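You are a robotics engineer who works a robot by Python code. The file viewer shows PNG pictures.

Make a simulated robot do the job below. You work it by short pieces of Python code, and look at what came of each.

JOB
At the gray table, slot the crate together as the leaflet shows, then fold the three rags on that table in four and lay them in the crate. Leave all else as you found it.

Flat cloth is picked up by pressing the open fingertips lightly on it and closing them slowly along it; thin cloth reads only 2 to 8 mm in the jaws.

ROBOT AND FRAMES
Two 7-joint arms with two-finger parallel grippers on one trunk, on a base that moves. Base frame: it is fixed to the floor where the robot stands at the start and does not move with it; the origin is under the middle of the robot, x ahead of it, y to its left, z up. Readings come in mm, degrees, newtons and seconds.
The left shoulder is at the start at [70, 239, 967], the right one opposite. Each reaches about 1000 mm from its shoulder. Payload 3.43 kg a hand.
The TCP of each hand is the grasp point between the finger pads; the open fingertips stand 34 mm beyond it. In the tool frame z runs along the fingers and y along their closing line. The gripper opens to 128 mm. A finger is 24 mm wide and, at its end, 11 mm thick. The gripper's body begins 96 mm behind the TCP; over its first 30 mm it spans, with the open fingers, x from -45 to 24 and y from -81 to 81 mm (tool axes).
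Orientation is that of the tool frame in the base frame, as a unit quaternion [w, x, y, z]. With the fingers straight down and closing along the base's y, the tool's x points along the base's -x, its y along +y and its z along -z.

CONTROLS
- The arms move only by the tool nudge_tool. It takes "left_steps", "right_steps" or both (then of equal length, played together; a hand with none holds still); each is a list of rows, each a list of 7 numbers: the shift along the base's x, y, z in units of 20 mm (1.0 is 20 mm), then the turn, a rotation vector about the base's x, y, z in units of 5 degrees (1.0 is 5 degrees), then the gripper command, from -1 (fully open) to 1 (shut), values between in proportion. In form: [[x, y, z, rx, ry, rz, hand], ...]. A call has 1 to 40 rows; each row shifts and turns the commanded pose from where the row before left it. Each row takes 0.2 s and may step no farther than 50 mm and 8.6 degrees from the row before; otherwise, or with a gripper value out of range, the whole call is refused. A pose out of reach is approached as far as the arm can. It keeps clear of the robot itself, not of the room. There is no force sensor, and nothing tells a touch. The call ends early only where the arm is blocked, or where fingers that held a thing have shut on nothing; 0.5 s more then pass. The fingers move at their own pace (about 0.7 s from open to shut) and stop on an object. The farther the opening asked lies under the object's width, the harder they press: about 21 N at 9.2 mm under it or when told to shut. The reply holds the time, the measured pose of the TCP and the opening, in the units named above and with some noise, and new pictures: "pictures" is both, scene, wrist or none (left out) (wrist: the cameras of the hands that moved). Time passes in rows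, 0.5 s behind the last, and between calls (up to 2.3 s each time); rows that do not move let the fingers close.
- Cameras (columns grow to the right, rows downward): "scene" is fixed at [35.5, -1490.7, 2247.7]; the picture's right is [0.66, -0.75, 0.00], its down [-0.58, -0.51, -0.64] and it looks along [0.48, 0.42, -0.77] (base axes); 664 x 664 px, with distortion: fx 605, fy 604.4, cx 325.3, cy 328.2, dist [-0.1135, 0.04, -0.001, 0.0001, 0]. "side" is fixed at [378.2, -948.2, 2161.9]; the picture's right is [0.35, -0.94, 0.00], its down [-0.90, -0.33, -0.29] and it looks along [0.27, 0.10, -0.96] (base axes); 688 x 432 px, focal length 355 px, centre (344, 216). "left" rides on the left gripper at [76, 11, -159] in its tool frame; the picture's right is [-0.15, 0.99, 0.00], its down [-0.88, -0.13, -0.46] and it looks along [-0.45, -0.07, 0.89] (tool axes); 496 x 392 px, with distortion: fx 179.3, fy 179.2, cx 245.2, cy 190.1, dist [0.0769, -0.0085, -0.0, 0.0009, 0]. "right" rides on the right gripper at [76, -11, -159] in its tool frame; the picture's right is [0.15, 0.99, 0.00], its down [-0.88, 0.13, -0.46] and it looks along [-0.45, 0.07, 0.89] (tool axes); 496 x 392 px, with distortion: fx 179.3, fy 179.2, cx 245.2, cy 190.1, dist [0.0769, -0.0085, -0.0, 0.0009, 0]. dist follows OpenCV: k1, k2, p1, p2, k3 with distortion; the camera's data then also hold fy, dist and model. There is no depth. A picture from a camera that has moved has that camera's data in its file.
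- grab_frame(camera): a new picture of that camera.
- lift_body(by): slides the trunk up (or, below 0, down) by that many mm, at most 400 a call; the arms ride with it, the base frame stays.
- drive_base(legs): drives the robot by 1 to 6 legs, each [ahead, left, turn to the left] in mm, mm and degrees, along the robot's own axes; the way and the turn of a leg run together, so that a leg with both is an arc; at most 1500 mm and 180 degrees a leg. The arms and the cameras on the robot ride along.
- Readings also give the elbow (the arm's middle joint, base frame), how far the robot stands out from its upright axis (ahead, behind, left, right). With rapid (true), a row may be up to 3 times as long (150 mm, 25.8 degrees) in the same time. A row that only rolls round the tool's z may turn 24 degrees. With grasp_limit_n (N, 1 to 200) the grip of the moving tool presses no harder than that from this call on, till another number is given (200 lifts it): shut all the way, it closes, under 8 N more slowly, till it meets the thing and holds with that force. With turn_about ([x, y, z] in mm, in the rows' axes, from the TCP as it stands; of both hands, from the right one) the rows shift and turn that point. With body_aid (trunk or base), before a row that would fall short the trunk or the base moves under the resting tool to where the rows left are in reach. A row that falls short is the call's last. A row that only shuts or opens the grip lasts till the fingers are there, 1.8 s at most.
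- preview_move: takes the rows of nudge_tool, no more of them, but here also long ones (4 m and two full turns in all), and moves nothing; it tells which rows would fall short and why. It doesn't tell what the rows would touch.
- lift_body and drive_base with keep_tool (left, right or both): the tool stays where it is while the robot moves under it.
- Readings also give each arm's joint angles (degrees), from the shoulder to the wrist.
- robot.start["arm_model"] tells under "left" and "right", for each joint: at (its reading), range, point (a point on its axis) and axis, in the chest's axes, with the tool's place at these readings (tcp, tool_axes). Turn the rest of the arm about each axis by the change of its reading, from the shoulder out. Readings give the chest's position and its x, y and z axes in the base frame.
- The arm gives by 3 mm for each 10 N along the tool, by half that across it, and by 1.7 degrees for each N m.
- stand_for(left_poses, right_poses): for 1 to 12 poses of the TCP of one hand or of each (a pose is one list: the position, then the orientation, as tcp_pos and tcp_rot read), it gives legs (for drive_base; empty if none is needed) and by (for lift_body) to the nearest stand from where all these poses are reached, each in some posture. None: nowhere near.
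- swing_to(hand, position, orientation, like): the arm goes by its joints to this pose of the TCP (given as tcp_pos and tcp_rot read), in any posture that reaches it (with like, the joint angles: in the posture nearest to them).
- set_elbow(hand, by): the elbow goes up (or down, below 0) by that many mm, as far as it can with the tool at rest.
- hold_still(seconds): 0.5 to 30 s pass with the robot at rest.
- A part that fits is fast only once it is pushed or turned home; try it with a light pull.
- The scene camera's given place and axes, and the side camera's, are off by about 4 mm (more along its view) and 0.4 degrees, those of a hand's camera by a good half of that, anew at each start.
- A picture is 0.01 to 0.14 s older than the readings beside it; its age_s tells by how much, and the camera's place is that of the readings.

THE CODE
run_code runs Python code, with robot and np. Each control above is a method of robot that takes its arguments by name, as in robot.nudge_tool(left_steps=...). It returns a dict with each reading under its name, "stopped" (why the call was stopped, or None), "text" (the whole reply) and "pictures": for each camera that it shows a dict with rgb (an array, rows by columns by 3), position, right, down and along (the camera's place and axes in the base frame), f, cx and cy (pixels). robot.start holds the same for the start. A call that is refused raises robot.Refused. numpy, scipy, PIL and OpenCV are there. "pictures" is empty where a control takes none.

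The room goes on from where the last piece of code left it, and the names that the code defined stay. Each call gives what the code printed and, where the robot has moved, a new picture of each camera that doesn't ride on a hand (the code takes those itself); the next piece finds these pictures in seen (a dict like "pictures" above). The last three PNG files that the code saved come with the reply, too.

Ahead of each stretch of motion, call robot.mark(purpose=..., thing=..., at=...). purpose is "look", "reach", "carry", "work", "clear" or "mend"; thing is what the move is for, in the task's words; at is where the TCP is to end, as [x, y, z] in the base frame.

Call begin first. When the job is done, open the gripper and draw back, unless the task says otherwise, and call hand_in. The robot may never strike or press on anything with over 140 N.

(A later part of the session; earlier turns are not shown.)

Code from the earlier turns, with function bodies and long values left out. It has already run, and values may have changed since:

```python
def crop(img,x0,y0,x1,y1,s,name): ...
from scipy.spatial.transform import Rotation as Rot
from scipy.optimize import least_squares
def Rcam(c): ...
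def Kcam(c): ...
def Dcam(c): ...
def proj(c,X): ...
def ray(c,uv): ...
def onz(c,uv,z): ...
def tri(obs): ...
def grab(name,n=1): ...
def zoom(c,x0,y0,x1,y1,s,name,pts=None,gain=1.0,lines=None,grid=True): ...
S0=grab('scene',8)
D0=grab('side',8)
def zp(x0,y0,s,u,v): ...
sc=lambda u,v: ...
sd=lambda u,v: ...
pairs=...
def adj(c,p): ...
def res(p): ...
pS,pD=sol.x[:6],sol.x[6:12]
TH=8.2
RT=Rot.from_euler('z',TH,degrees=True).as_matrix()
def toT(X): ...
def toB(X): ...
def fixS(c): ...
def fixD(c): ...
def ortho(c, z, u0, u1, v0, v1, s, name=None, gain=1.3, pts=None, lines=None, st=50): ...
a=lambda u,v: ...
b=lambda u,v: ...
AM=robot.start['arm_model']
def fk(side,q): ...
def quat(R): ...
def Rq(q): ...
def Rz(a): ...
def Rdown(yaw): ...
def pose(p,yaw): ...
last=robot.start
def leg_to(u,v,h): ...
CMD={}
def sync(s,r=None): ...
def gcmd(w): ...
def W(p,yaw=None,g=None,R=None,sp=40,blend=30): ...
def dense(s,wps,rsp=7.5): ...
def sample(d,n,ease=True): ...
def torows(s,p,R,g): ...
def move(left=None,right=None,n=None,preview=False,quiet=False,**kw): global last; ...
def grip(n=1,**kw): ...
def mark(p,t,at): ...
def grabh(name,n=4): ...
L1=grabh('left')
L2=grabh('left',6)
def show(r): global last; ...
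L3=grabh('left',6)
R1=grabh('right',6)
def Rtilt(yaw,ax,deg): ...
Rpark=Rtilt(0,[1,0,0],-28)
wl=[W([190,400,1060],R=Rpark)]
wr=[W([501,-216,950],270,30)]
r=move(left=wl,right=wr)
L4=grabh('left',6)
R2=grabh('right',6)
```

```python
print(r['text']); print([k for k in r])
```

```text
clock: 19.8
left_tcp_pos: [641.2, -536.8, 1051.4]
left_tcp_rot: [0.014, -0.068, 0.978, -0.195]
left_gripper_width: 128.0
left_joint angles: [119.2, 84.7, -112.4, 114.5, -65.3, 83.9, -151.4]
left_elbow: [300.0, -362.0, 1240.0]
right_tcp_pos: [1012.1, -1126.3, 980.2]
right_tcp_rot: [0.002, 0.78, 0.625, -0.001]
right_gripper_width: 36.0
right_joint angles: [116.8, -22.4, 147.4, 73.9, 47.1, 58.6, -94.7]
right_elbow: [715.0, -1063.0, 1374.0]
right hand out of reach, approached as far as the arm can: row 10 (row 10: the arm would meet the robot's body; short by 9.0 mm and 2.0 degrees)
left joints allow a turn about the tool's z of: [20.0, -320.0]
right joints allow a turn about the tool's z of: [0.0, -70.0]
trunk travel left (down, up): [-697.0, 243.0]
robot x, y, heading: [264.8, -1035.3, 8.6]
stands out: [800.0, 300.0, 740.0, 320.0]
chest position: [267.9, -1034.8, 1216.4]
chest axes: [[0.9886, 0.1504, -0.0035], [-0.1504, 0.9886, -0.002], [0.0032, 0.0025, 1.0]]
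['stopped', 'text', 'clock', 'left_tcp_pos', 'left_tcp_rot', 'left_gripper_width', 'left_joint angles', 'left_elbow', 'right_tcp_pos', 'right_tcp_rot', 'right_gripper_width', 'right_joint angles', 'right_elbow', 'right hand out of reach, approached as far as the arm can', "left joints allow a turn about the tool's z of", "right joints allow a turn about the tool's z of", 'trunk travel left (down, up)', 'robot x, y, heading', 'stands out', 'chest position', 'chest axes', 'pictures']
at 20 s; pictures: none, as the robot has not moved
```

```python
def chestT(r=None):
    r=r or last
    return np.array(r['chest position']),np.array(r['chest axes']).T
def fkT(side,q,ch=None):
    c,A=ch or chestT(); p,R,pts=fk(side,q)
    return toT(c+A@p),A@R,toT(c+pts@A.T)
print(fkT('right',last['right_joint angles'])[0], toT(last['right_tcp_pos']))
def ik(side,p,R,q0,ez=None,ch=None,wq=0.02):
    lo,hi=np.array(AM[side]['range']).T
    def f(q):
        a,B,pts=fkT(side,q,ch)
        r=[a-p,np.degrees(Rot.from_matrix(B@R.T).as_rotvec())*5,(q-q0)*wq]
        if ez is not None: r.append([(pts[3][2]-ez)*0.1])
        return np.concatenate(r)
    s=least_squares(f,np.clip(q0,lo+1,hi-1),bounds=(lo,hi))
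    a,B,pts=fkT(side,s.x,ch)
    return s.x,np.linalg.norm(a-p),pts[3]
poses={'pickL':([501,-216,880],270),'pickLhi':([501,-216,980],270),'back':([280,50,900],274),'front':([75,37,900],274),'fronthi':([75,37,990],274),'left':([170,190,900],184),'right':([190,-100,900],184),'pickS':([501,-461,880],270)}
for ez in (1200,1280,1340):
    for k,(p,y) in poses.items():
        q,e,el=ik('right',np.array(p,float),Rdown(y),np.array([95,30,90,70,70,80,-40.]),ez)
        print(ez,k,q.round(),round(e,1),el.round())
```

```text
[ 463.79726159 -282.78465903  983.13819728] [ 466.25863611 -284.71281013  980.2       ]
1200 pickL [ 102.  -23.  147.   56.   46.   58. -103.] 1.2 [ 208. -171. 1275.]
1200 pickLhi [ 111.  -23.  147.   57.   44.   66. -103.] 4.6 [ 195. -170. 1334.]
1200 back [ 81. -23. 147.   2.  45.  97. -72.] 146.6 [ 202. -171. 1126.]
1200 front [ 115.  -23.  147.  129.   84.   75. -172.] 293.7 [ 187. -170. 1359.]
1200 fronthi [ 136.  -23.  147.  144.   75.   72. -172.] 290.5 [ 107. -170. 1489.]
1200 left [ 76. -23. 147.   2.  59.  97.  17.] 251.2 [ 193. -171. 1093.]
1200 right [115. -23. 147. 122.  89.  66. -89.] 178.2 [ 185. -170. 1364.]
1200 pickS [  89.  -11.  108.   55.   80.   75. -132.] 0.0 [ 237. -267. 1200.]
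1280 pickL [ 102.  -23.  147.   56.   46.   58. -103.] 0.8 [ 208. -170. 1276.]
1280 pickLhi [ 111.  -23.  147.   57.   44.   66. -103.] 4.5 [ 195. -170. 1334.]
1280 back [ 81. -23. 147.   2.  45.  97. -72.] 146.6 [ 202. -171. 1126.]
1280 front [ 115.  -23.  147.  129.   84.   75. -172.] 293.9 [ 186. -170. 1360.]
1280 fronthi [ 137.  -23.  147.  144.   75.   72. -172.] 290.6 [ 106. -170. 1490.]
1280 left [ 76. -23. 147.   2.  59.  97.  17.] 251.3 [ 193. -171. 1093.]
1280 right [115. -23. 147. 122.  89.  66. -89.] 178.3 [ 184. -170. 1365.]
1280 pickS [ 102.   -2.  146.   55.   41.   57. -121.] 0.0 [ 237. -327. 1279.]
1340 pickL [ 102.  -23.  147.   56.   46.   58. -104.] 0.9 [ 208. -170. 1277.]
1340 pickLhi [ 111.  -23.  147.   57.   44.   66. -103.] 4.5 [ 195. -170. 1335.]
1340 back [ 81. -23. 147.   2.  45.  97. -72.] 146.7 [ 202. -171. 1126.]
1340 front [ 115.  -23.  147.  129.   83.   75. -172.] 294.0 [ 186. -170. 1361.]
1340 fronthi [ 137.  -23.  147.  144.   75.   72. -172.] 290.8 [ 106. -170. 1490.]
1340 left [ 76. -23. 147.   2.  59.  97.  17.] 251.4 [ 193. -171. 1093.]
1340 right [116. -23. 147. 122.  89.  66. -89.] 178.4 [ 184. -170. 1365.]
1340 pickS [ 102.   -2.  147.   55.   40.   57. -121.] 0.7 [ 236. -328. 1281.]
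at 20 s; pictures: none, as the robot has not moved
```

```python
for ez in (1200,1280,1340):
    for k,(p,y) in poses.items():
        q,e,el=ik('right',np.array(p,float),Rdown(y),np.array([105,30,-100,80,-70,80,0.]),ez)
        print(ez,k,q.round(),round(e,1),el.round())
```

```text
1200 pickL [  89.   15. -107.   57.  -81.   75.  -49.] 0.0 [ 233. -405. 1200.]
1200 pickLhi [ 87.  17. -84.  59. -95.  93. -48.] 0.0 [ 230. -418. 1201.]
1200 back [  89.   -1. -101.   86.  -91.   79.   -6.] 0.0 [ 238. -279. 1200.]
1200 front [  89.   -5. -102.  118.  -97.   80.   30.] 0.0 [ 235. -254. 1200.]
1200 fronthi [ 87.  -4. -86. 120. -90.  94.  30.] 0.0 [ 236. -260. 1200.]
1200 left [  88.  -21. -101.   79.  -89.   79.   97.] 0.0 [ 199. -141. 1200.]
1200 right [  88.   19. -102.  120.  -98.   80.   98.] 0.0 [ 228. -430. 1200.]
1200 pickS [  89.   35. -107.   55.  -80.   75.  -70.] 0.0 [ 183. -540. 1200.]
1280 pickL [ 101.    7. -143.   57.  -46.   58.  -58.] 0.0 [ 236. -351. 1277.]
1280 pickLhi [ 100.   15. -114.   59.  -70.   77.  -50.] 0.0 [ 229. -406. 1280.]
1280 back [ 100.   -5. -117.   86.  -77.   63.   -7.] 0.0 [ 230. -252. 1280.]
1280 front [ 100.   -8. -111.  118.  -92.   65.   32.] 0.0 [ 226. -229. 1280.]
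1280 fronthi [ 99.  -4. -95. 120. -85.  80.  30.] 0.0 [ 231. -258. 1280.]
1280 left [  98.  -23. -111.   80.  -78.   68.   96.] 0.6 [ 190. -126. 1257.]
1280 right [ 100.   15. -116.  120.  -93.   65.   99.] 0.0 [ 229. -404. 1280.]
1280 pickS [ 102.   26. -147.   55.  -45.   58.  -79.] 0.1 [ 203. -493. 1273.]
1340 pickL [ 103.    5. -147.   57.  -41.   56.  -60.] 0.6 [ 235. -342. 1285.]
1340 pickLhi [ 110.    9. -140.   60.  -46.   65.  -58.] 0.0 [ 222. -364. 1338.]
1340 back [ 110.  -12. -130.   86.  -61.   50.  -13.] 0.0 [ 208. -211. 1339.]
1340 front [ 109.  -13. -118.  118.  -87.   53.   32.] 0.0 [ 204. -200. 1340.]
1340 fronthi [ 108.   -5. -102.  120.  -81.   69.   28.] 0.0 [ 216. -249. 1340.]
1340 left [  99.  -23. -112.   80.  -77.   67.   95.] 2.0 [ 190. -126. 1263.]
1340 right [ 109.   10. -126.  120.  -88.   53.  100.] 0.0 [ 221. -368. 1340.]
1340 pickS [ 102.   26. -147.   55.  -46.   58.  -79.] 0.7 [ 203. -493. 1274.]
at 20 s; pictures: none, as the robot has not moved
```

```python
pt=np.array([490,-286,1000.])
q,e,el=ik('right',pt,Rdown(270),np.array([95,25,-95,60,-80,85,-50.]),1220); print(q.round(),e,el)
mark('reach','red long slat',pt)
try:
    r=robot.swing_to(hand='right',position=[float(x) for x in toB(pt)],orientation=quat(Rdown(270)),like=[float(x) for x in q]); show(r); print(r['text'])
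except robot.Refused as ex: print('refused',ex)
```

```text
[ 90.  26. -87.  66. -91.  93. -50.] 0.0018379651810662384 [ 212.55533817 -478.79548638 1220.32796091]
left T [ 183.6  352.4 1050.8] yaw -0.12 tilt 22.55 w 128.0 q [121, 85, -115, 114, -65, 84, -152] elb [-131.  573. 1241.]
right T [ 490.2 -285.8 1000.2] yaw -90.17 tilt 0.16 w 36.0 q [90, 26, -87, 67, -91, 93, -49] elb [ 211. -484. 1220.]
robot [-260.  -88.] 0.4 chest z 1216.3 t 30.8 stopped: None
clock: 30.8
left_tcp_pos: [641.5, -536.0, 1050.8]
left_tcp_rot: [0.014, -0.069, 0.978, -0.195]
left_gripper_width: 128.0
left_joint angles: [121.3, 84.7, -114.8, 114.3, -65.3, 83.7, -151.7]
left_elbow: [299.0, -362.0, 1241.0]
right_tcp_pos: [1036.0, -1124.0, 1000.2]
right_tcp_rot: [0.001, 0.656, 0.755, -0.001]
right_gripper_width: 36.0
right_joint angles: [90.3, 25.9, -86.6, 66.7, -91.3, 93.1, -48.6]
right_elbow: [788.0, -1360.0, 1220.0]
trunk travel left (down, up): [-697.0, 243.0]
robot x, y, heading: [264.8, -1035.3, 8.6]
stands out: [820.0, 300.0, 740.0, 470.0]
chest position: [268.4, -1035.6, 1216.3]
chest axes: [[0.9886, 0.1505, -0.0038], [-0.1505, 0.9886, -0.0013], [0.0036, 0.0019, 1.0]]
at 31 s; pictures: scene, side
```

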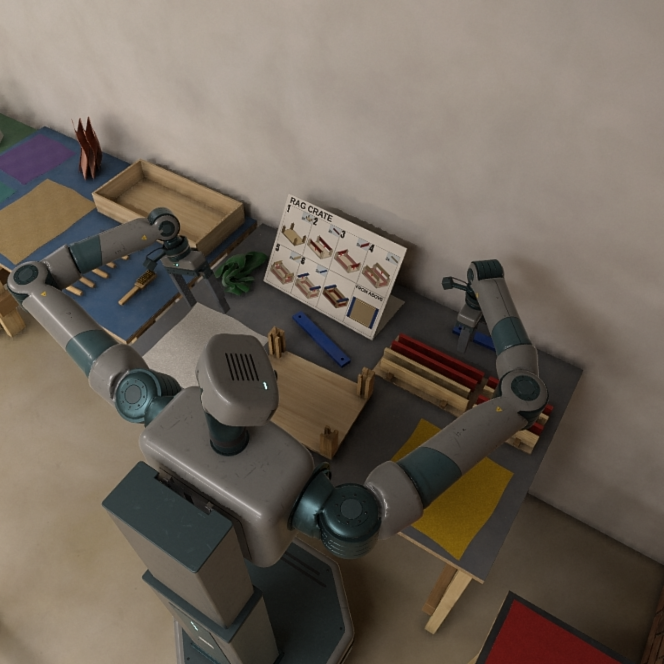

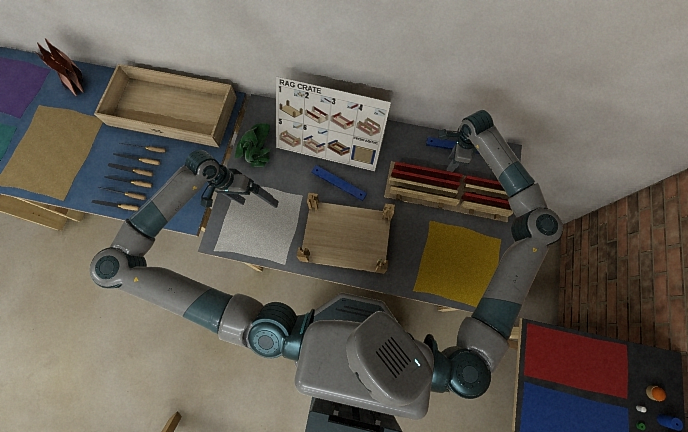

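```python
R3=grabh('right',6)
mark('reach','red long slat',[490,-216,1000])
r=robot.drive_base(legs=[[0,70,0]]); show(r)
R4=grabh('right',6); L5=grabh('left',6)
print(toT(R4['position']),toT(L5['position']))
zoom(R4,130,0,380,250,4,'a.png',gain=1.4)
zoom(L3,215,45,270,105,16,'b.png',gain=1.2)
zoom(L2,140,70,210,125,14,'c.png',gain=1.2)
```

```text
left T [ 184.2  420.8 1051.2] yaw -0.26 tilt 22.41 w 128.0 q [121, 85, -115, 114, -65, 84, -152] elb [-129.  644. 1241.]
right T [ 489.2 -218.3  999.9] yaw -90.33 tilt 0.16 w 36.0 q [90, 26, -87, 67, -91, 93, -49] elb [ 210. -415. 1220.]
robot [-264.  -18.] 0.2 chest z 1216.3 t 32.6 stopped: None
[ 478.66504932 -142.52866575 1159.6       ] [ 107.33237192  493.13297592 1194.        ]
at 33 s; pictures: scene, side, a.png, b.png, c.png
```

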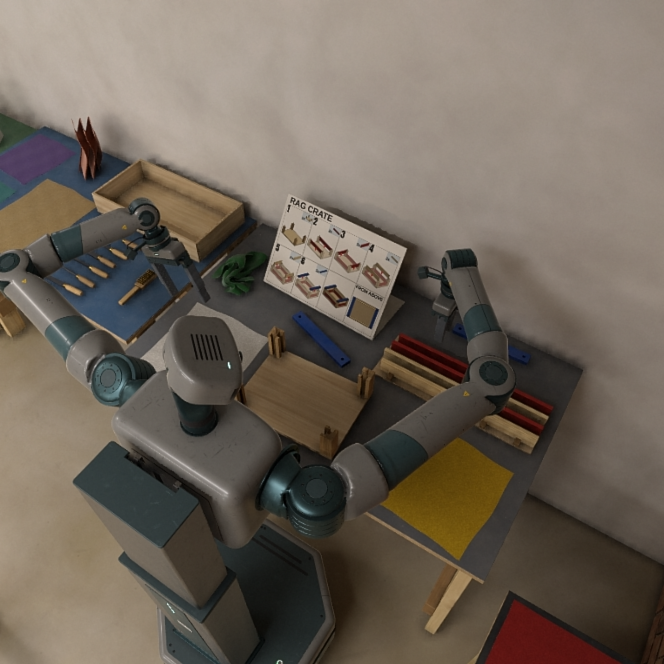

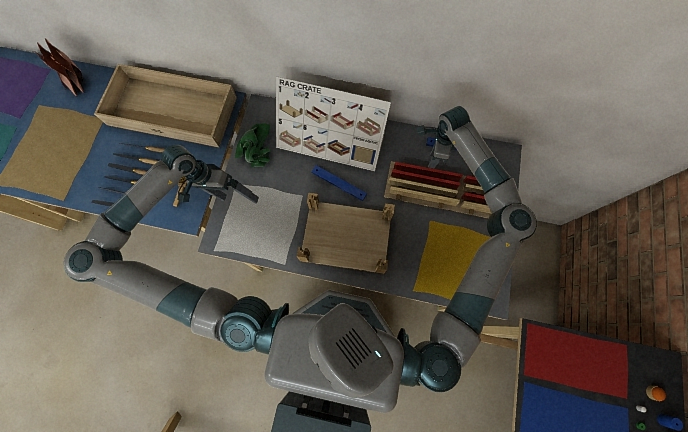

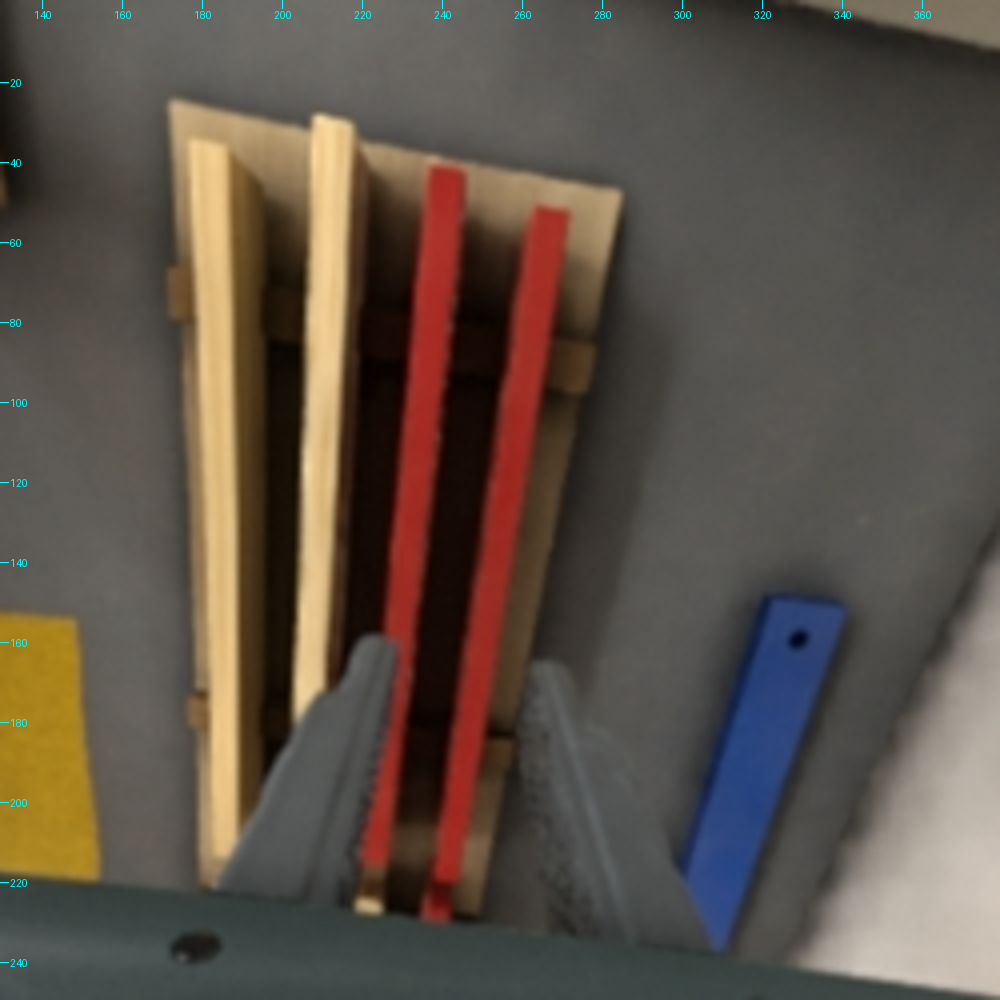

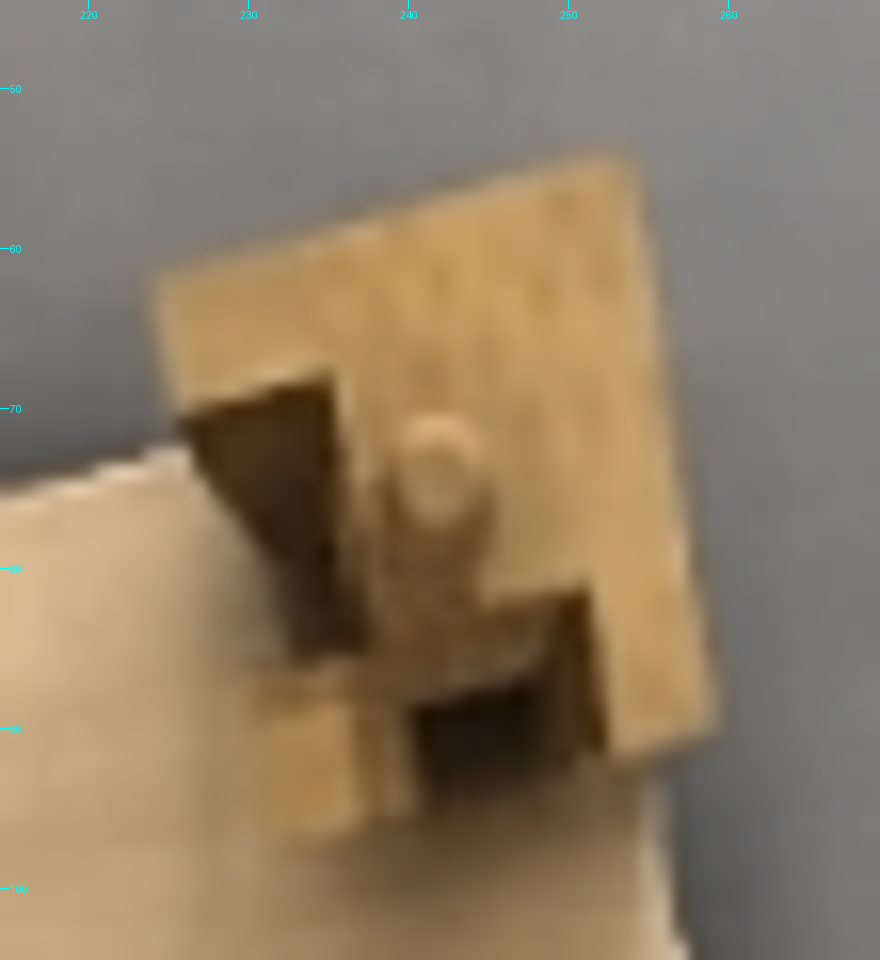

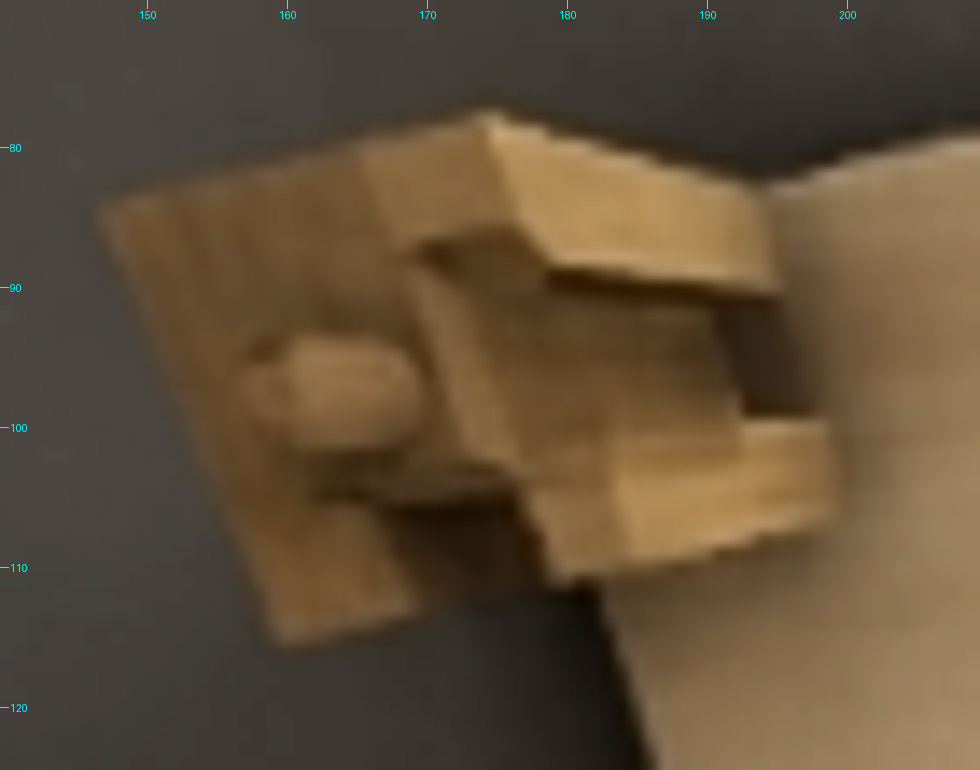

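```python
def adjh(c,p):
    c=dict(c); M=Rcam(c)
    c['position']=np.array(c['position'])+p[:3]@M
    M2=Rot.from_rotvec(np.radians(p[3:6])).as_matrix()@M
    c['right'],c['down'],c['along']=M2
    return c
V={'S0':S0,'D0':D0,'L1':L1,'L2':L2,'L3':L3,'L4':L4,'L5':L5,'R1':R1,'R2':R2,'R3':R3,'R4':R4}
PAR={'cS':pS.copy(),'cD':pD.copy(),'cL':np.zeros(6),'cR':np.zeros(6),
 'crate':np.array([178,44,3.8]),'cdim':np.array([120,160,36,930,836,826.]),
 'sdim':np.array([266,187,11,876.]),
 'bar1':np.array([387,121,-18.6]),'bar2':np.array([650,-318,1.6]),'bdim':np.array([205,240,36,840.])}
for i,(u,v) in enumerate([(393,-220),(429,-208),(465,-212),(501,-217)]): PAR['Lg%d'%(i+1)]=np.array([u,v,0.])
for i,u in enumerate([393,429,465,501]): PAR['Sh%d'%(i+1)]=np.array([u,-461,0.])
def cam(k,P=None):
    P=P or PAR; c=V[k] if isinstance(k,str) else k
    t=k[0] if isinstance(k,str) else {'left':'L','right':'R','scene':'S','side':'D'}[c['name']]
    return adj(c,P['c'+t]) if t in 'SD' else adjh(c,P['c'+t])
def loc(pose3,pts):
    pts=np.atleast_2d(np.array(pts,float)); a=np.radians(pose3[2]); c,s=np.cos(a),np.sin(a)
    return np.stack([pose3[0]+c*pts[:,0]-s*pts[:,1],pose3[1]+s*pts[:,0]+c*pts[:,1],pts[:,2]],1)
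def cp(P,sa,sb,da,db,z):
    A,B,Wp,H,zb,zt=P['cdim']; return loc(P['crate'],[sa*(A-da*Wp),sb*(B-db*Wp),{'H':H,'b':zb,'t':zt}[z]])[0]
def hole(P,n,s): return loc(P[n],[0,s*P['bdim'][0]/2,P['bdim'][3]])[0]
def send(P,n,s): return loc(P[n],[0,s*P['sdim'][0 if n[0]=='L' else 1]/2,P['sdim'][3]])[0]
z14=lambda u,v:zp(140,70,14,u,v); z16=lambda u,v:zp(215,45,16,u,v); z2=lambda u,v:zp(120,0,3,u,v); z3=lambda u,v:zp(0,0,3,u,v); zz=lambda u,v:zp(0,0,2,u,v)
z4=lambda u,v:zp(130,0,4,u,v); zr2=lambda u,v:zp(100,0,4,u,v)
PO=[]
def po(view,f,args,uv,sd=0.5): PO.append((view,f,args,np.array(uv,float),sd))
po('L2',cp,(-1,-1,0,0,'H'),z14(96,208)); po('L2',cp,(-1,-1,0,1,'H'),z14(492,112)); po('L2',cp,(-1,-1,1,0,'H'),z14(278,648))
po('L3',cp,(-1,1,0,0,'H'),z16(628,148)); po('L3',cp,(-1,1,0,1,'H'),z16(152,278)); po('L3',cp,(-1,1,1,0,'H'),z16(722,738))
po('L3',cp,(1,1,0,0,'H'),z3(841,677)); po('L3',cp,(1,1,0,1,'H'),z3(782,686)); po('L3',cp,(-1,-1,0,1,'H'),z3(44,327))
po('L2',cp,(-1,1,0,1,'H'),z2(874,29)); po('L2',cp,(-1,1,1,0,'H'),z2(961,125)); po('L2',cp,(1,-1,0,0,'H'),z2(262,712)); po('L2',cp,(1,-1,1,0,'H'),z2(249,664)); po('L2',cp,(1,1,1,0,'H'),z2(851,557))
po('L2',cp,(-1,-1,0,1,'b'),z14(768,186)); po('L2',cp,(-1,1,0,1,'b'),z2(717,110)); po('L3',cp,(-1,-1,0,1,'b'),z3(241,318));po('L3',cp,(1,1,1,0,'b'),z3(809,553))
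po('L4',cp,(-1,1,0,0,'t'),zz(411,138),1); po('L4',cp,(1,1,0,0,'t'),zz(465,360),1)
a=lambda u,v: zp(215,315,6,u,v); b=lambda u,v: zp(285,160,8,u,v)
for (sa,sb),p,q in [((-1,1),a(64,434),b(92,768)),((-1,-1),a(700,746),b(822,868)),((1,-1),a(960,342),b(880,358)),((1,1),a(358,72),b(184,264))]:
    po('S0',cp,(sa,sb,0,0,'H'),p,0.7); po('D0',cp,(sa,sb,0,0,'H'),q,0.7)
def blob(c,uv,r=2.5):
    g=c['rgb'][:,:,2].astype(float); uv=np.array(uv,float)
    for it in range(6):
        x0,y0=np.round(uv).astype(int); k=int(r+2); yy,xx=np.mgrid[y0-k:y0+k+1,x0-k:x0+k+1]; d=np.hypot(xx-uv[0],yy-uv[1]); w=g[yy,xx]
        m=np.clip(r+0.5-d,0,1); w=np.clip(np.percentile(w[d<r+1],70)*0.85-w,0,None)*m; uv=np.array([(w*xx).sum(),(w*yy).sum()])/w.sum()
    return uv
HO=[('S0','bar1',1,pairs['bar1 holeL'][0],2),('S0','bar1',-1,pairs['bar1 holeR'][0],2),('S0','bar2',1,pairs['bar2 holeL'][0],2),('S0','bar2',-1,pairs['bar2 holeR'][0],2),
('D0','bar1',1,pairs['bar1 holeL'][1],1.6),('D0','bar1',-1,pairs['bar1 holeR'][1],1.6),('D0','bar2',1,pairs['bar2 holeL'][1],1.6),('D0','bar2',-1,pairs['bar2 holeR'][1],1.6),
('L1','bar1',-1,zz(611,265),2),('L1','bar1',1,zz(733,286),2),('L1','bar2',1,zz(490,428),1.5),('L1','bar2',-1,zz(395,441),1.5),
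('L2','bar1',-1,z2(464,655),2.5),('L3','bar1',-1,z3(589,698),2.5),('L4','bar1',1,zz(485,448),2),
('R2','bar2',1,zr2(1054,303),5),('R2','bar2',-1,zr2(1027,797),3),('R4','bar2',1,z4(798,639),3.5)]
for v_,n,s,uv,rr in HO:
    q=blob(V[v_],uv,rr); po(v_,hole,(n,s),q,0.15)
for n,uv in [('Lg1',(208,141)),('Lg2',(333,118)),('Lg3',(447,167)),('Lg4',(553,208))]: po('R4',send,(n,1),z4(*uv))
for n,uv in [('Lg3',(374,865)),('Lg4',(446,882))]: po('R4',send,(n,-1),z4(*uv))
for n,uv in [('Lg2',(528,775)),('Lg3',(612,770))]: po('R2',send,(n,-1),zr2(*uv))
for n,uv in [('Sh3',(620,810)),('Sh2',(543,822))]: po('R2',send,(n,1),zr2(*uv))
for n,s,uv in [('Sh1',1,(346,204)),('Sh1',-1,(546,240)),('Sh2',1,(343,157)),('Sh2',-1,(556,197)),('Sh3',1,(341,101)),('Sh3',-1,(567,149)),('Sh4',1,(337,39)),('Sh4',-1,(578,95)),('Lg1',-1,(330,197)),('Lg2',-1,(308,149)),('Lg3',-1,(310,94))]: po('R1',send,(n,s),zz(*uv),0.8)
PRI={'cS':(np.zeros(6),np.r_[[3]*3,[.3]*3]),'cD':(np.zeros(6),np.r_[[3]*3,[.3]*3]),'cL':(np.zeros(6),np.r_[[1.5]*3,[.17]*3]),'cR':(np.zeros(6),np.r_[[1.5]*3,[.17]*3])}
def fit(keys,fun,P=None,verbose=True,loss='soft_l1'):
    P=P or PAR; sz=[len(P[k]) for k in keys]; x0=np.concatenate([P[k] for k in keys]); ix=np.r_[0,np.cumsum(sz)]
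    def un(x):
        Q=dict(P)
        for i,k in enumerate(keys): Q[k]=x[ix[i]:ix[i+1]]
        return Q
    def f(x):
        Q=un(x); r=[fun(Q),(x-x0)/30]
        for k in keys:
            if k in PRI: r.append((Q[k]-PRI[k][0])/PRI[k][1])
        return np.concatenate(r)
    s=least_squares(f,x0,loss=loss,f_scale=1.5,max_nfev=30); Q=un(s.x)
    sd=np.sqrt(np.diag(np.linalg.inv(s.jac.T@s.jac)))
    if verbose:
        for i,k in enumerate(keys): print(k,Q[k].round(2),'+-',sd[ix[i]:ix[i+1]].round(2))
        print('cost',round(s.cost,1),'n',len(s.fun))
    return Q
def ptres(Q,PO=PO):
    cs={k:cam(k,Q) for k in set(o[0] for o in PO)}
    return np.concatenate([(proj(cs[v_],toB(f(Q,*ar)))[0]-uv)/sd for v_,f,ar,uv,sd in PO])
np.set_printoptions(suppress=True,linewidth=160)
PAR=fit(list(PAR),ptres)
rs=ptres(PAR).reshape(-1,2)
for o,e in zip(PO,rs):
    if np.abs(e).max()>1.5: print(o[0],o[2],(e*o[4]).round(2))
```

```text
cS [-1.28 -2.35  2.38 -0.37 -0.09 -0.32] +- [2.57 3.02 2.63 0.09 0.09 0.08]
cD [ 1.04 -1.   -2.88 -0.21  0.07 -0.03] +- [2.58 2.74 2.53 0.11 0.12 0.09]
cL [-1.59 -0.38  1.42  0.13 -0.19  0.  ] +- [1.07 1.08 1.03 0.08 0.06 0.05]
cR [ 0.75  2.05 -1.02  0.14 -0.2   0.27] +- [1.09 1.31 1.11 0.16 0.17 0.16]
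crate [179.12  36.55   3.63] +- [0.93 0.97 0.07]
cdim [119.95 160.17  34.36 925.31 833.32 819.15] +- [0.35 0.31 0.27 1.13 1.4  3.26]
sdim [269.19 189.72  11.   868.07] +- [ 1.37  1.11 30.    1.99]
bar1 [388.42 111.84 -18.58] +- [0.92 1.   0.12]
bar2 [ 652.8  -328.58    1.89] +- [1.   1.02 0.13]
bdim [206.06 240.    36.   833.74] +- [ 0.32 30.   30.    0.93]
Lg1 [ 395.   -227.57    0.65] +- [0.86 0.78 0.35]
Lg2 [ 430.49 -216.04   -0.21] +- [0.75 0.74 0.25]
Lg3 [ 466.55 -221.69   -0.04] +- [0.82 0.76 0.23]
Lg4 [ 502.27 -226.81    0.35] +- [1.02 0.84 0.29]
Sh1 [ 393.44 -472.37   -0.17] +- [1.2  1.37 0.6 ]
Sh2 [ 429.77 -471.7    -0.1 ] +- [1.04 1.23 0.46]
Sh3 [ 465.77 -472.41   -0.17] +- [1.11 1.22 0.44]
Sh4 [ 501.8  -472.76   -0.68] +- [1.19 1.28 0.42]
cost 37.7 n 229
L2 (1, -1, 0, 0, 'H') [ 1.57 -1.06]
L2 (1, 1, 1, 0, 'H') [1.39 0.52]
L3 (1, 1, 1, 0, 'b') [0.79 0.36]
S0 (-1, -1, 0, 0, 'H') [0.18 1.4 ]
R1 ('Lg1', -1) [-1.24  0.07]
at 33 s; pictures: none, as the robot has not moved
```

```python
from scipy.ndimage import map_coordinates
def box(pose3,lo,hi): return (np.array(pose3,float),np.array(lo,float),np.array(hi,float))
def hits(bx,C,X,eps=0.7):
    # does the segment camera C -> points X (table frame) pass through the box
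    p,lo,hi=bx; a=np.radians(p[2]); M=np.array([[np.cos(a),np.sin(a),0],[-np.sin(a),np.cos(a),0],[0,0,1]]); o=np.array([p[0],p[1],0])
    return hitl(M@(C-o),(X-o)@M.T,lo+eps,hi-eps)
def hitl(c,x,lo,hi):
    d=x-c; d[np.abs(d)<1e-9]=1e-9; t1=(lo-c)/d; t2=(hi-c)/d
    tn=np.minimum(t1,t2).max(1); tf=np.maximum(t1,t2).min(1)
    return (tn<tf)&(tn<1)&(tf>0)
def handboxes(w):
    b=[((-48,-84,-260),(27,84,-94))]
    for s in(-1,1):
        b.append(((-15,min(s*(w/2-2),s*(w/2+13)),-100),(15,max(s*(w/2-2),s*(w/2+13)),37)))
        b.append(((-16,min(s*(w/2-2),s*(w/2+22)),-100),(16,max(s*(w/2-2),s*(w/2+22)),12)))
    return [(np.array(a,float),np.array(c,float)) for a,c in b]
def crate_boxes(P):
    A,B,Wp,H,zb,zt=P['cdim']; bs=[box(P['crate'],(-A,-B,zt),(A,B,zb))]
    for sa in(-1,1):
        for sb in(-1,1):
            xs=sorted([sa*A,sa*(A-Wp)]); ys=sorted([sb*B,sb*(B-Wp)]); bs.append(box(P['crate'],(xs[0],ys[0],zb-1),(xs[1],ys[1],H)))
            bs.append(box(P['crate'],(sa*(A-17)-5,sb*(B-17)-5,H-1),(sa*(A-17)+5,sb*(B-17)+5,H+22)))
    return bs
def crate_segs(P,base=True):
    A,B,Wp,H,zb,zt=P['cdim']; S=[]
    for sa in(-1,1):
        for sb in(-1,1):
            S+= [[(sa*A,sb*(B-2),H),(sa*A,sb*(B-Wp+2),H),(sa,0,1)],[(sa*(A-2),sb*B,H),(sa*(A-Wp+2),sb*B,H),(0,sb,1)],
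                 [(sa*A,sb*B,zb+5),(sa*A,sb*B,H-4),(sa,sb,0)],[(sa*A,sb*(B-Wp),zb+8),(sa*A,sb*(B-Wp),H-4),(sa,-sb,0)],[(sa*(A-Wp),sb*B,zb+8),(sa*(A-Wp),sb*B,H-4),(-sa,sb,0)]]
    if base:
        for s in(-1,1):
            S+=[[(s*A,-B+Wp+5,zb),(s*A,B-Wp-5,zb),(s,0,1)],[(-A+Wp+5,s*B,zb),(A-Wp-5,s*B,zb),(0,s,1)]]
            S+=[[(s*A,-B+5,zt),(s*A,B-5,zt),(s,0,-1)],[(-A+5,s*B,zt),(A-5,s*B,zt),(0,s,-1)]]
    S=np.array(S,float); return P['crate'],S
def top_segs(pose3,hw,hl,z,m=1.5,z0=None):
    S=[]
    for s in(-1,1): S+=[[(s*hw,-hl+3,z),(s*hw,hl-3,z),(s,0,1)],[(-hw+m,s*hl,z),(hw-m,s*hl,z),(0,s,1)]]
    if z0 is not None:
        for s in(-1,1): S+=[[(s*hw,-hl+3,z0),(s*hw,hl-3,z0),(s,0,-1)],[(-hw+m,s*hl,z0),(hw-m,s*hl,z0),(0,s,-1)]]
    return pose3,np.array(S,float)
def segs_of(P,n):
    if n=='crate': return crate_segs(P)
    if n[:3]=='bar': return top_segs(P[n],P['bdim'][2]/2,P['bdim'][1]/2,P['bdim'][3],3,P['cdim'][5])
    return top_segs(P[n],P['sdim'][2]/2,P['sdim'][0 if n[0]=='L' else 1]/2,P['sdim'][3],2.5)
def boxes_of(P,n):
    if n=='crate': return crate_boxes(P)
    if n[:3]=='bar': return [box(P[n],(-P['bdim'][2]/2,-P['bdim'][1]/2,P['cdim'][5]),(P['bdim'][2]/2,P['bdim'][1]/2,P['bdim'][3]))]
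    l=P['sdim'][0 if n[0]=='L' else 1]/2; t=P['sdim'][2]/2
    return [box(P[n],(-t,-l,P['sdim'][3]-42),(t,l,P['sdim'][3]))]
def findedges(c,n,P,occ,w=None,rng=2.0,segf=segs_of,thr=10,silonly=True):
    pose3,S=segf(P,n); C=toT(c['position']); img=c['rgb'].astype(float); out=[]; Hh,Ww=img.shape[:2]
    a=np.radians(pose3[2]); M=np.array([[np.cos(a),np.sin(a),0],[-np.sin(a),np.cos(a),0],[0,0,1]]); Cl=M@(C-np.array([pose3[0],pose3[1],0]))
    for i,(p,q,nn) in enumerate(S):
        faces=[np.sign(nn[k]*(Cl[k]-p[k])) for k in range(3) if nn[k]!=0]
        if max(faces)<=0: continue
        if silonly and min(faces)>0 and n=='crate': continue
        X2=loc(pose3,[p,q]); 
        if ((toB(X2)-c['position'])@c['along']).min()<30: continue
        uv=proj(c,toB(X2)); Lp=np.linalg.norm(uv[1]-uv[0]); k=int(np.clip(Lp/2.5,2,14))
        if Lp<2 or Lp>2000: continue
        t=np.linspace(0,1,k); X=X2[0]+(X2[1]-X2[0])*t[:,None]; ok=np.ones(k,bool)
        for bx in occ: ok&=~hits(bx,C,X.copy())
        if w is not None:
            Xt=(toB(X)-c['tcp'])@c['Rt']; Ct=(c['position']-c['tcp'])@c['Rt']
            for lo,hi in handboxes(w): ok&=~hitl(Ct,Xt.copy(),lo,hi)
        u0=proj(c,toB(X)); d=proj(c,toB(X+(X2[1]-X2[0])*1e-3))-u0; d/=np.linalg.norm(d,axis=1)[:,None]; N=np.stack([-d[:,1],d[:,0]],1)
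        ok&=(u0[:,0]>3)&(u0[:,0]<Ww-4)&(u0[:,1]>3)&(u0[:,1]<Hh-4)
        ss=np.arange(-rng-.5,rng+.51,0.125)
        for j in np.where(ok)[0]:
            pr=0
            for o in(-0.7,0,0.7):
                pts=u0[j]+d[j]*o+ss[:,None]*N[j]; pr=pr+np.stack([map_coordinates(img[:,:,ch],[pts[:,1],pts[:,0]],order=1) for ch in range(3)],1)/3
            g=np.linalg.norm(pr[8:]-pr[:-8],axis=1); m=g.argmax()
            if g[m]<thr or m==0 or m==len(g)-1: continue
            wg=np.clip(g-0.6*g[m],0,None); a_=m;b_=m
            while a_>0 and wg[a_-1]>0: a_-=1
            while b_<len(g)-1 and wg[b_+1]>0: b_+=1
            s=(wg[a_:b_+1]*ss[4:-4][a_:b_+1]).sum()/wg[a_:b_+1].sum()
            out.append((i,t[j],*(u0[j]+s*N[j]),*N[j],np.sqrt(min(1,4/k))))
    return np.array(out).reshape(-1,7)
def edgeres(Q,EO,segf=segs_of,sd=0.3):
    cs={};sg={};r=[]
    for v_,n,E in EO:
        if len(E)==0: continue
        if v_ not in cs: cs[v_]=cam(v_,Q)
        if n not in sg: sg[n]=segf(Q,n)
        pose3,S=sg[n]; i=E[:,0].astype(int); X=loc(pose3,S[i,0]+(S[i,1]-S[i,0])*E[:,1:2])
        r.append(((proj(cs[v_],toB(X))-E[:,2:4])*E[:,4:6]).sum(1)*E[:,6]/sd)
    return np.concatenate(r)
WID={'L1':128,'L2':128,'L3':128,'L4':128,'L5':128,'R1':61,'R2':36,'R3':36,'R4':36}
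objs=['crate','bar1','bar2']+['Lg%d'%i for i in(1,2,3,4)]+['Sh%d'%i for i in(1,2,3,4)]
PAR['cdim'][5]=821.5; PAR['sdim'][2]=10.5
HOLES=[o for o in PO if o[1] is hole]
for it in range(3):
    occ=sum([boxes_of(PAR,n) for n in objs],[]); EO=[]
    for v_ in V:
        for n in objs:
            if v_[0]=='L' and v_!='L1' and n not in('crate','bar1'): continue
            if v_[0] in 'SD' and n[0] in 'LS': pass
            EO.append((v_,n,findedges(cam(v_),n,PAR,occ,WID.get(v_),rng=2.0 if it==0 else 1.3)))
    PAR=fit(list(PAR),lambda Q:np.r_[edgeres(Q,EO),ptres(Q,HOLES)],verbose=it==2,loss='cauchy')
for v_ in V: 
    e=edgeres(PAR,[o for o in EO if o[0]==v_])*0.3; print(v_,len(e),np.median(np.abs(e)).round(2))
def overlay(v_,x0,y0,x1,y1,s,name,ns,gain=1.3,segf=segs_of):
    c=cam(v_); ls=[]
    for n in ns:
        p3,S=segf(PAR,n)
        for p,q,_ in S: ls.append(proj(c,toB(loc(p3,np.linspace(p,q,8)))))
    zoom(c,x0,y0,x1,y1,s,name,gain=gain,lines=ls)
overlay('L3',0,40,300,250,4,'a.png',['crate']); overlay('R4',150,10,360,240,5,'b.png',objs[2:])
```

```text
cS [-2.66 -3.54  0.52 -0.35 -0.14 -0.25] +- [1.78 2.12 1.51 0.07 0.06 0.04]
cD [ 0.28 -0.88 -3.35 -0.24  0.08  0.04] +- [2.02 2.07 1.75 0.08 0.09 0.04]
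cL [-2.58 -2.15  0.7   0.21 -0.27  0.07] +- [0.31 0.34 0.57 0.02 0.02 0.02]
cR [ 0.79  1.2  -1.1   0.24 -0.1   0.36] +- [0.42 0.54 0.55 0.07 0.05 0.04]
crate [177.55  36.14   3.71] +- [0.19 0.22 0.02]
cdim [119.94 160.07  33.91 925.54 833.95 822.21] +- [0.08 0.09 0.1  0.54 0.54 0.52]
sdim [267.88 188.18  12.59 869.89] +- [0.26 0.25 0.08 0.58]
bar1 [386.91 111.87 -18.54] +- [0.27 0.26 0.08]
bar2 [ 651.75 -327.82    1.99] +- [0.3  0.26 0.07]
bdim [205.91 239.79  34.29 833.99] +- [0.28 0.29 0.19 0.52]
Lg1 [ 394.   -227.16    0.25] +- [0.17 0.2  0.08]
Lg2 [ 430.37 -215.89   -0.08] +- [0.19 0.22 0.08]
Lg3 [ 466.03 -221.65   -0.1 ] +- [0.22 0.21 0.08]
Lg4 [ 500.97 -226.12    0.59] +- [0.25 0.22 0.08]
Sh1 [ 393.45 -471.68   -0.1 ] +- [0.21 0.26 0.16]
Sh2 [ 429.09 -471.73    0.  ] +- [0.22 0.27 0.14]
Sh3 [ 465.29 -471.83    0.02] +- [0.23 0.27 0.13]
Sh4 [ 500.99 -471.72   -0.02] +- [0.24 0.27 0.12]
cost 239.3 n 2632
S0 426 0.05
D0 391 0.07
L1 346 0.08
L2 169 0.05
L3 159 0.06
L4 158 0.07
L5 146 0.08
R1 244 0.08
R2 173 0.09
R3 144 0.07
R4 145 0.08
at 33 s; pictures: a.png, b.png
```

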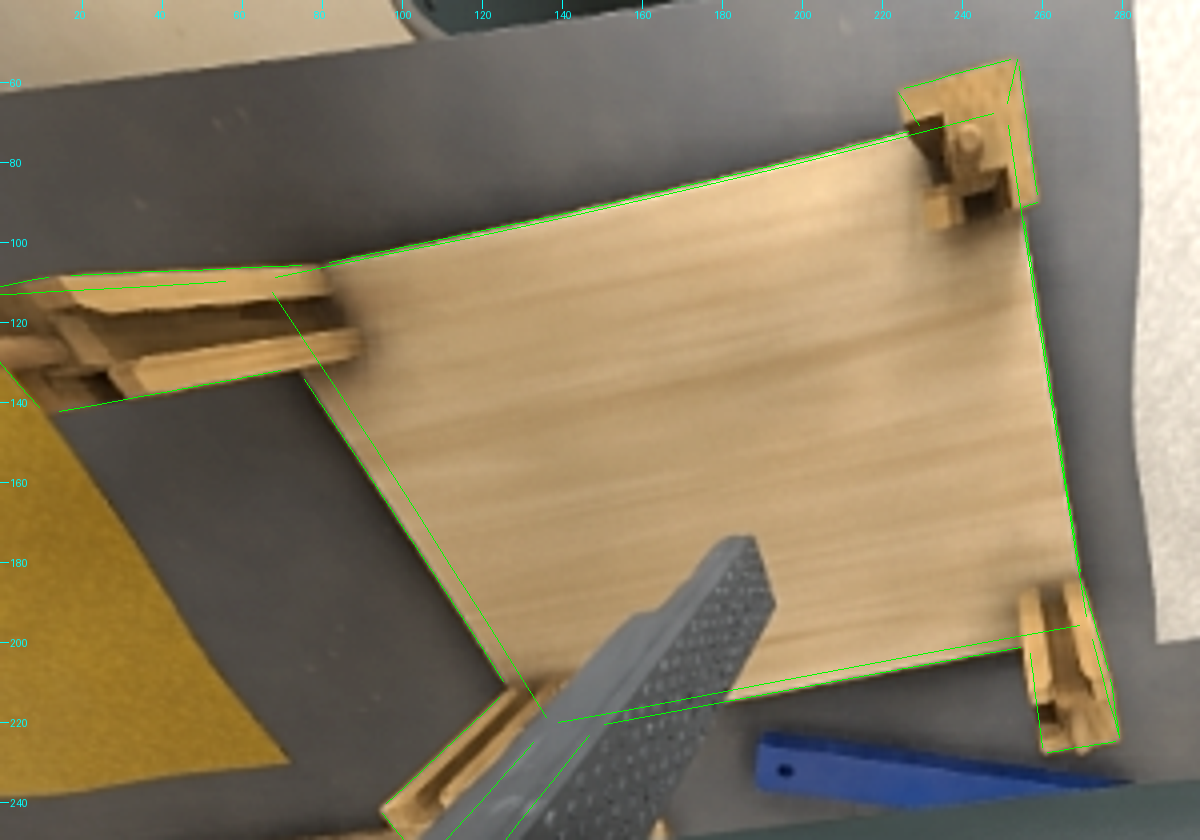

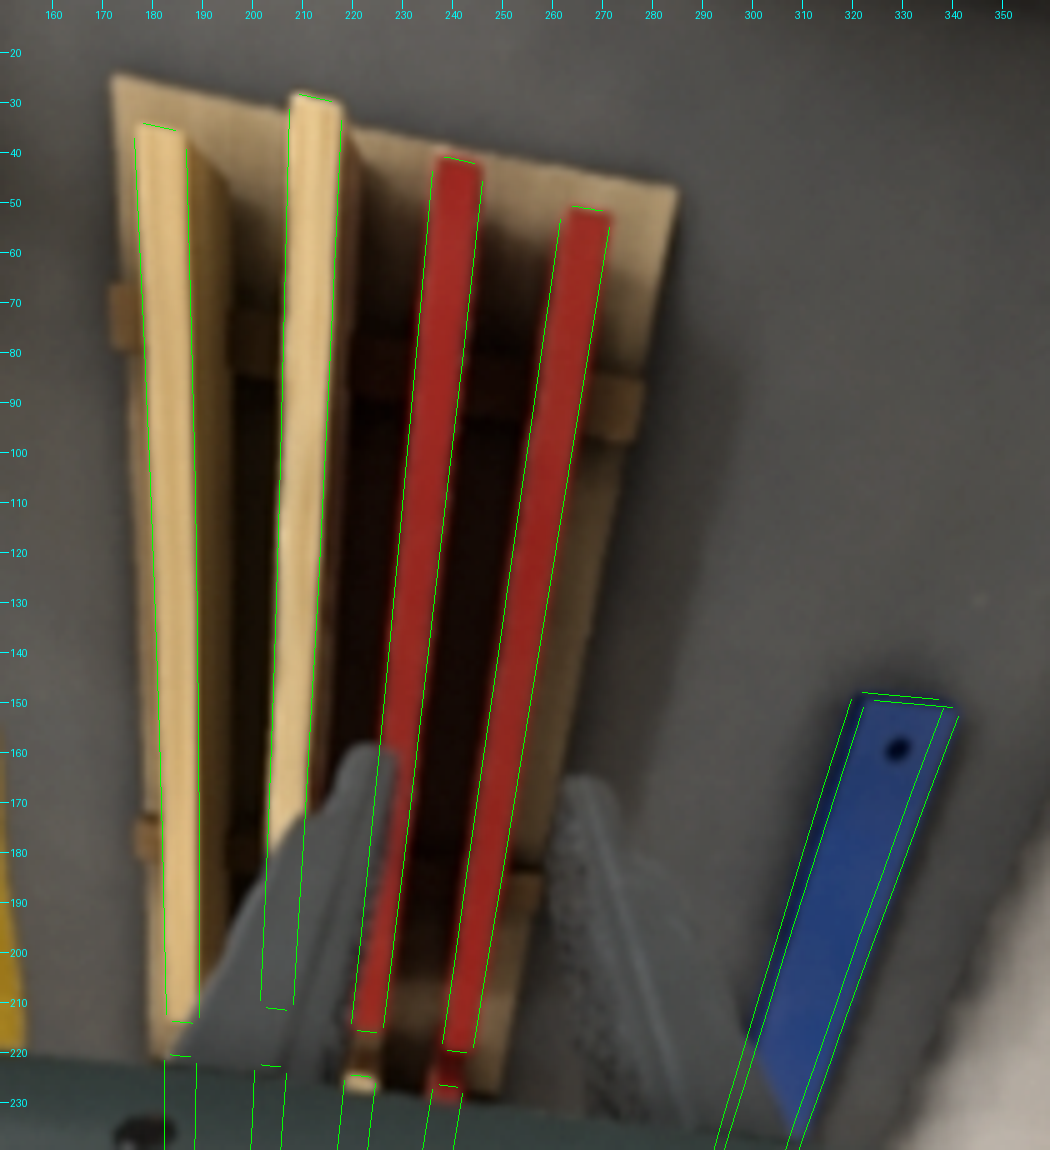

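```python
def ontool(c,uv,ax,val):
    C=(c['position']-c['tcp'])@c['Rt']; D=ray(c,uv)@c['Rt']; return C+D*((val-C[ax])/D[:,ax])[:,None]
c=cam('R2'); 
zoom(c,180,150,320,240,8,'a.png',gain=1.8)
c1=cam('L4'); zoom(c1,290,145,420,240,8,'b.png',gain=1.5)
for uv in [(229,159),(219,159),(213.5,171),(208,172),(185,217),(261,165),(270,166),(276,181),(283,183),(307,238)]: print(uv,ontool(c,uv,0,12).round(1))
```

```text
(229, 159) [[ 12.  -18.8  32.4]]
(219, 159) [[ 12.  -29.2  27.3]]
(213.5, 171) [[ 12.  -29.5  -8.6]]
(208, 172) [[ 12.  -33.7 -12.7]]
(185, 217) [[ 12.  -33.8 -80. ]]
(261, 165) [[12.  17.2 28. ]]
(270, 166) [[12.  27.5 29. ]]
(276, 181) [[ 12.   28.1 -11.3]]
(283, 183) [[ 12.   34.2 -13.6]]
(307, 238) [[ 12.   33.9 -85. ]]
at 33 s; pictures: a.png, b.png
```

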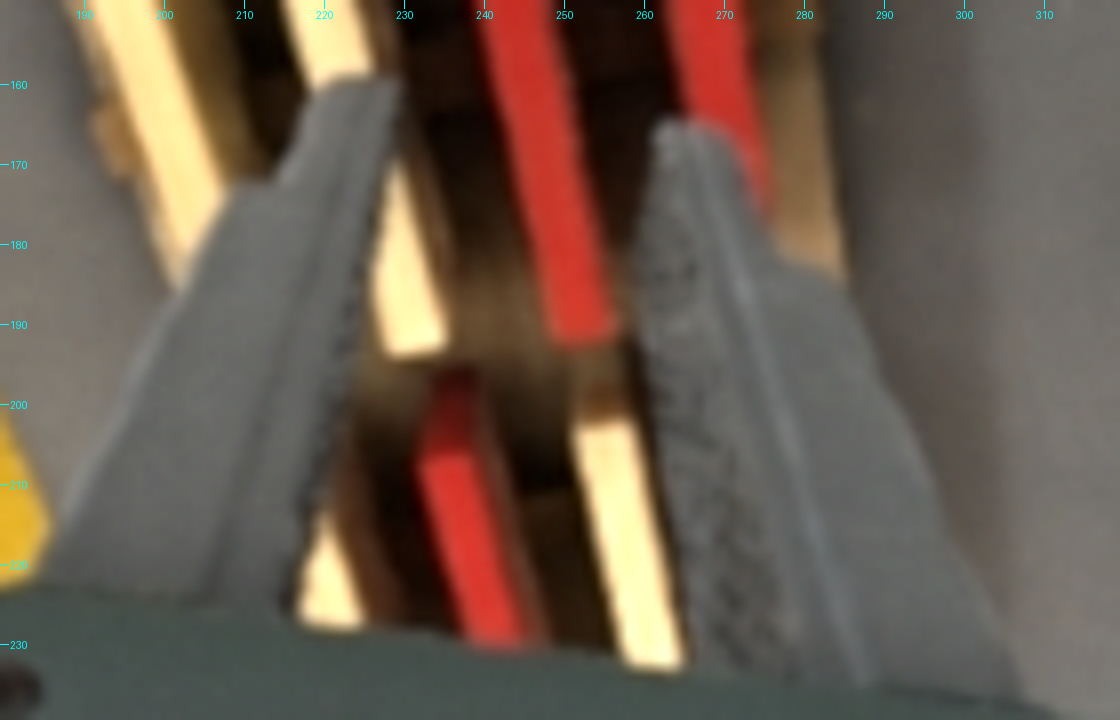

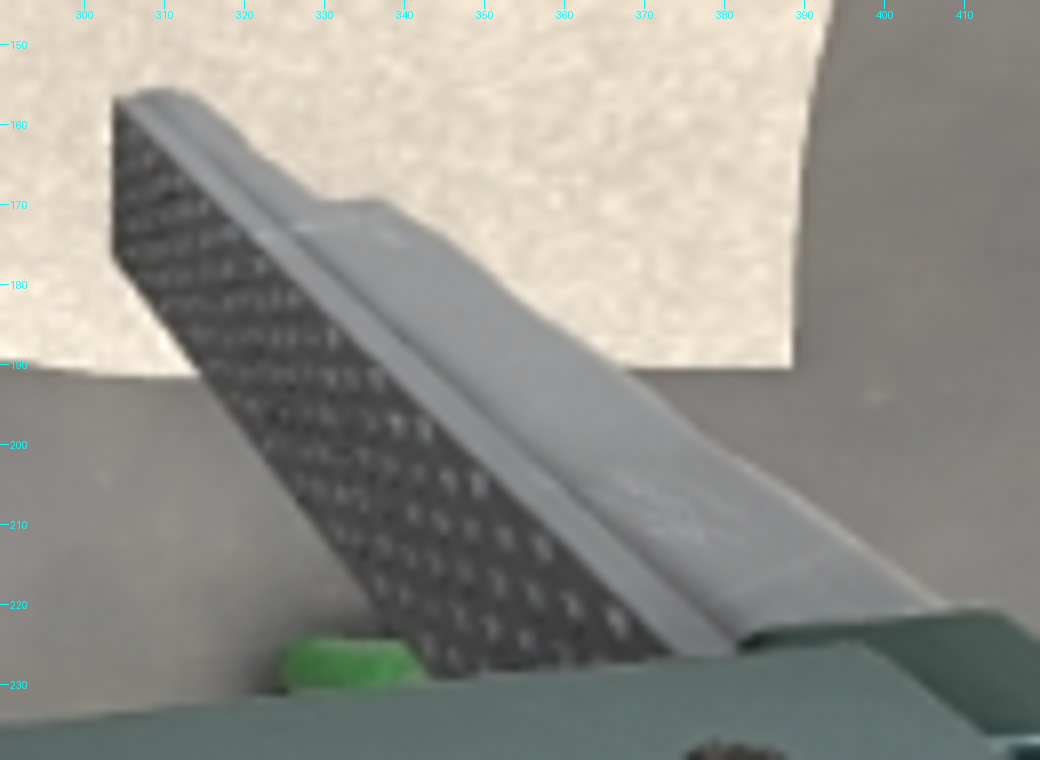

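```python
sync('left'); sync('right'); CMD['right']['g']=36.
u,v,a=PAR['Lg4']
mark('reach','red long slat',[u,v,873])
r=move(right=[W([u,v,918],270+a,25,sp=30)])
```

```text
left T [ 184.   422.2 1050.7] yaw -0.26 tilt 22.55 w 128.0 q [121, 85, -115, 114, -65, 84, -152] elb [-129.  644. 1241.]
right T [ 500.7 -224.6  917.8] yaw -89.44 tilt 0.16 w 24.2 q [84, 25, -88, 62, -94, 87, -53] elb [ 211. -406. 1177.]
robot [-264.  -18.] 0.2 chest z 1216.3 t 34.1 stopped: None
 err right [-0.3  1.5 -0.2] [ 0.01  0.16 -0.03]
at 34 s; pictures: scene, side
```

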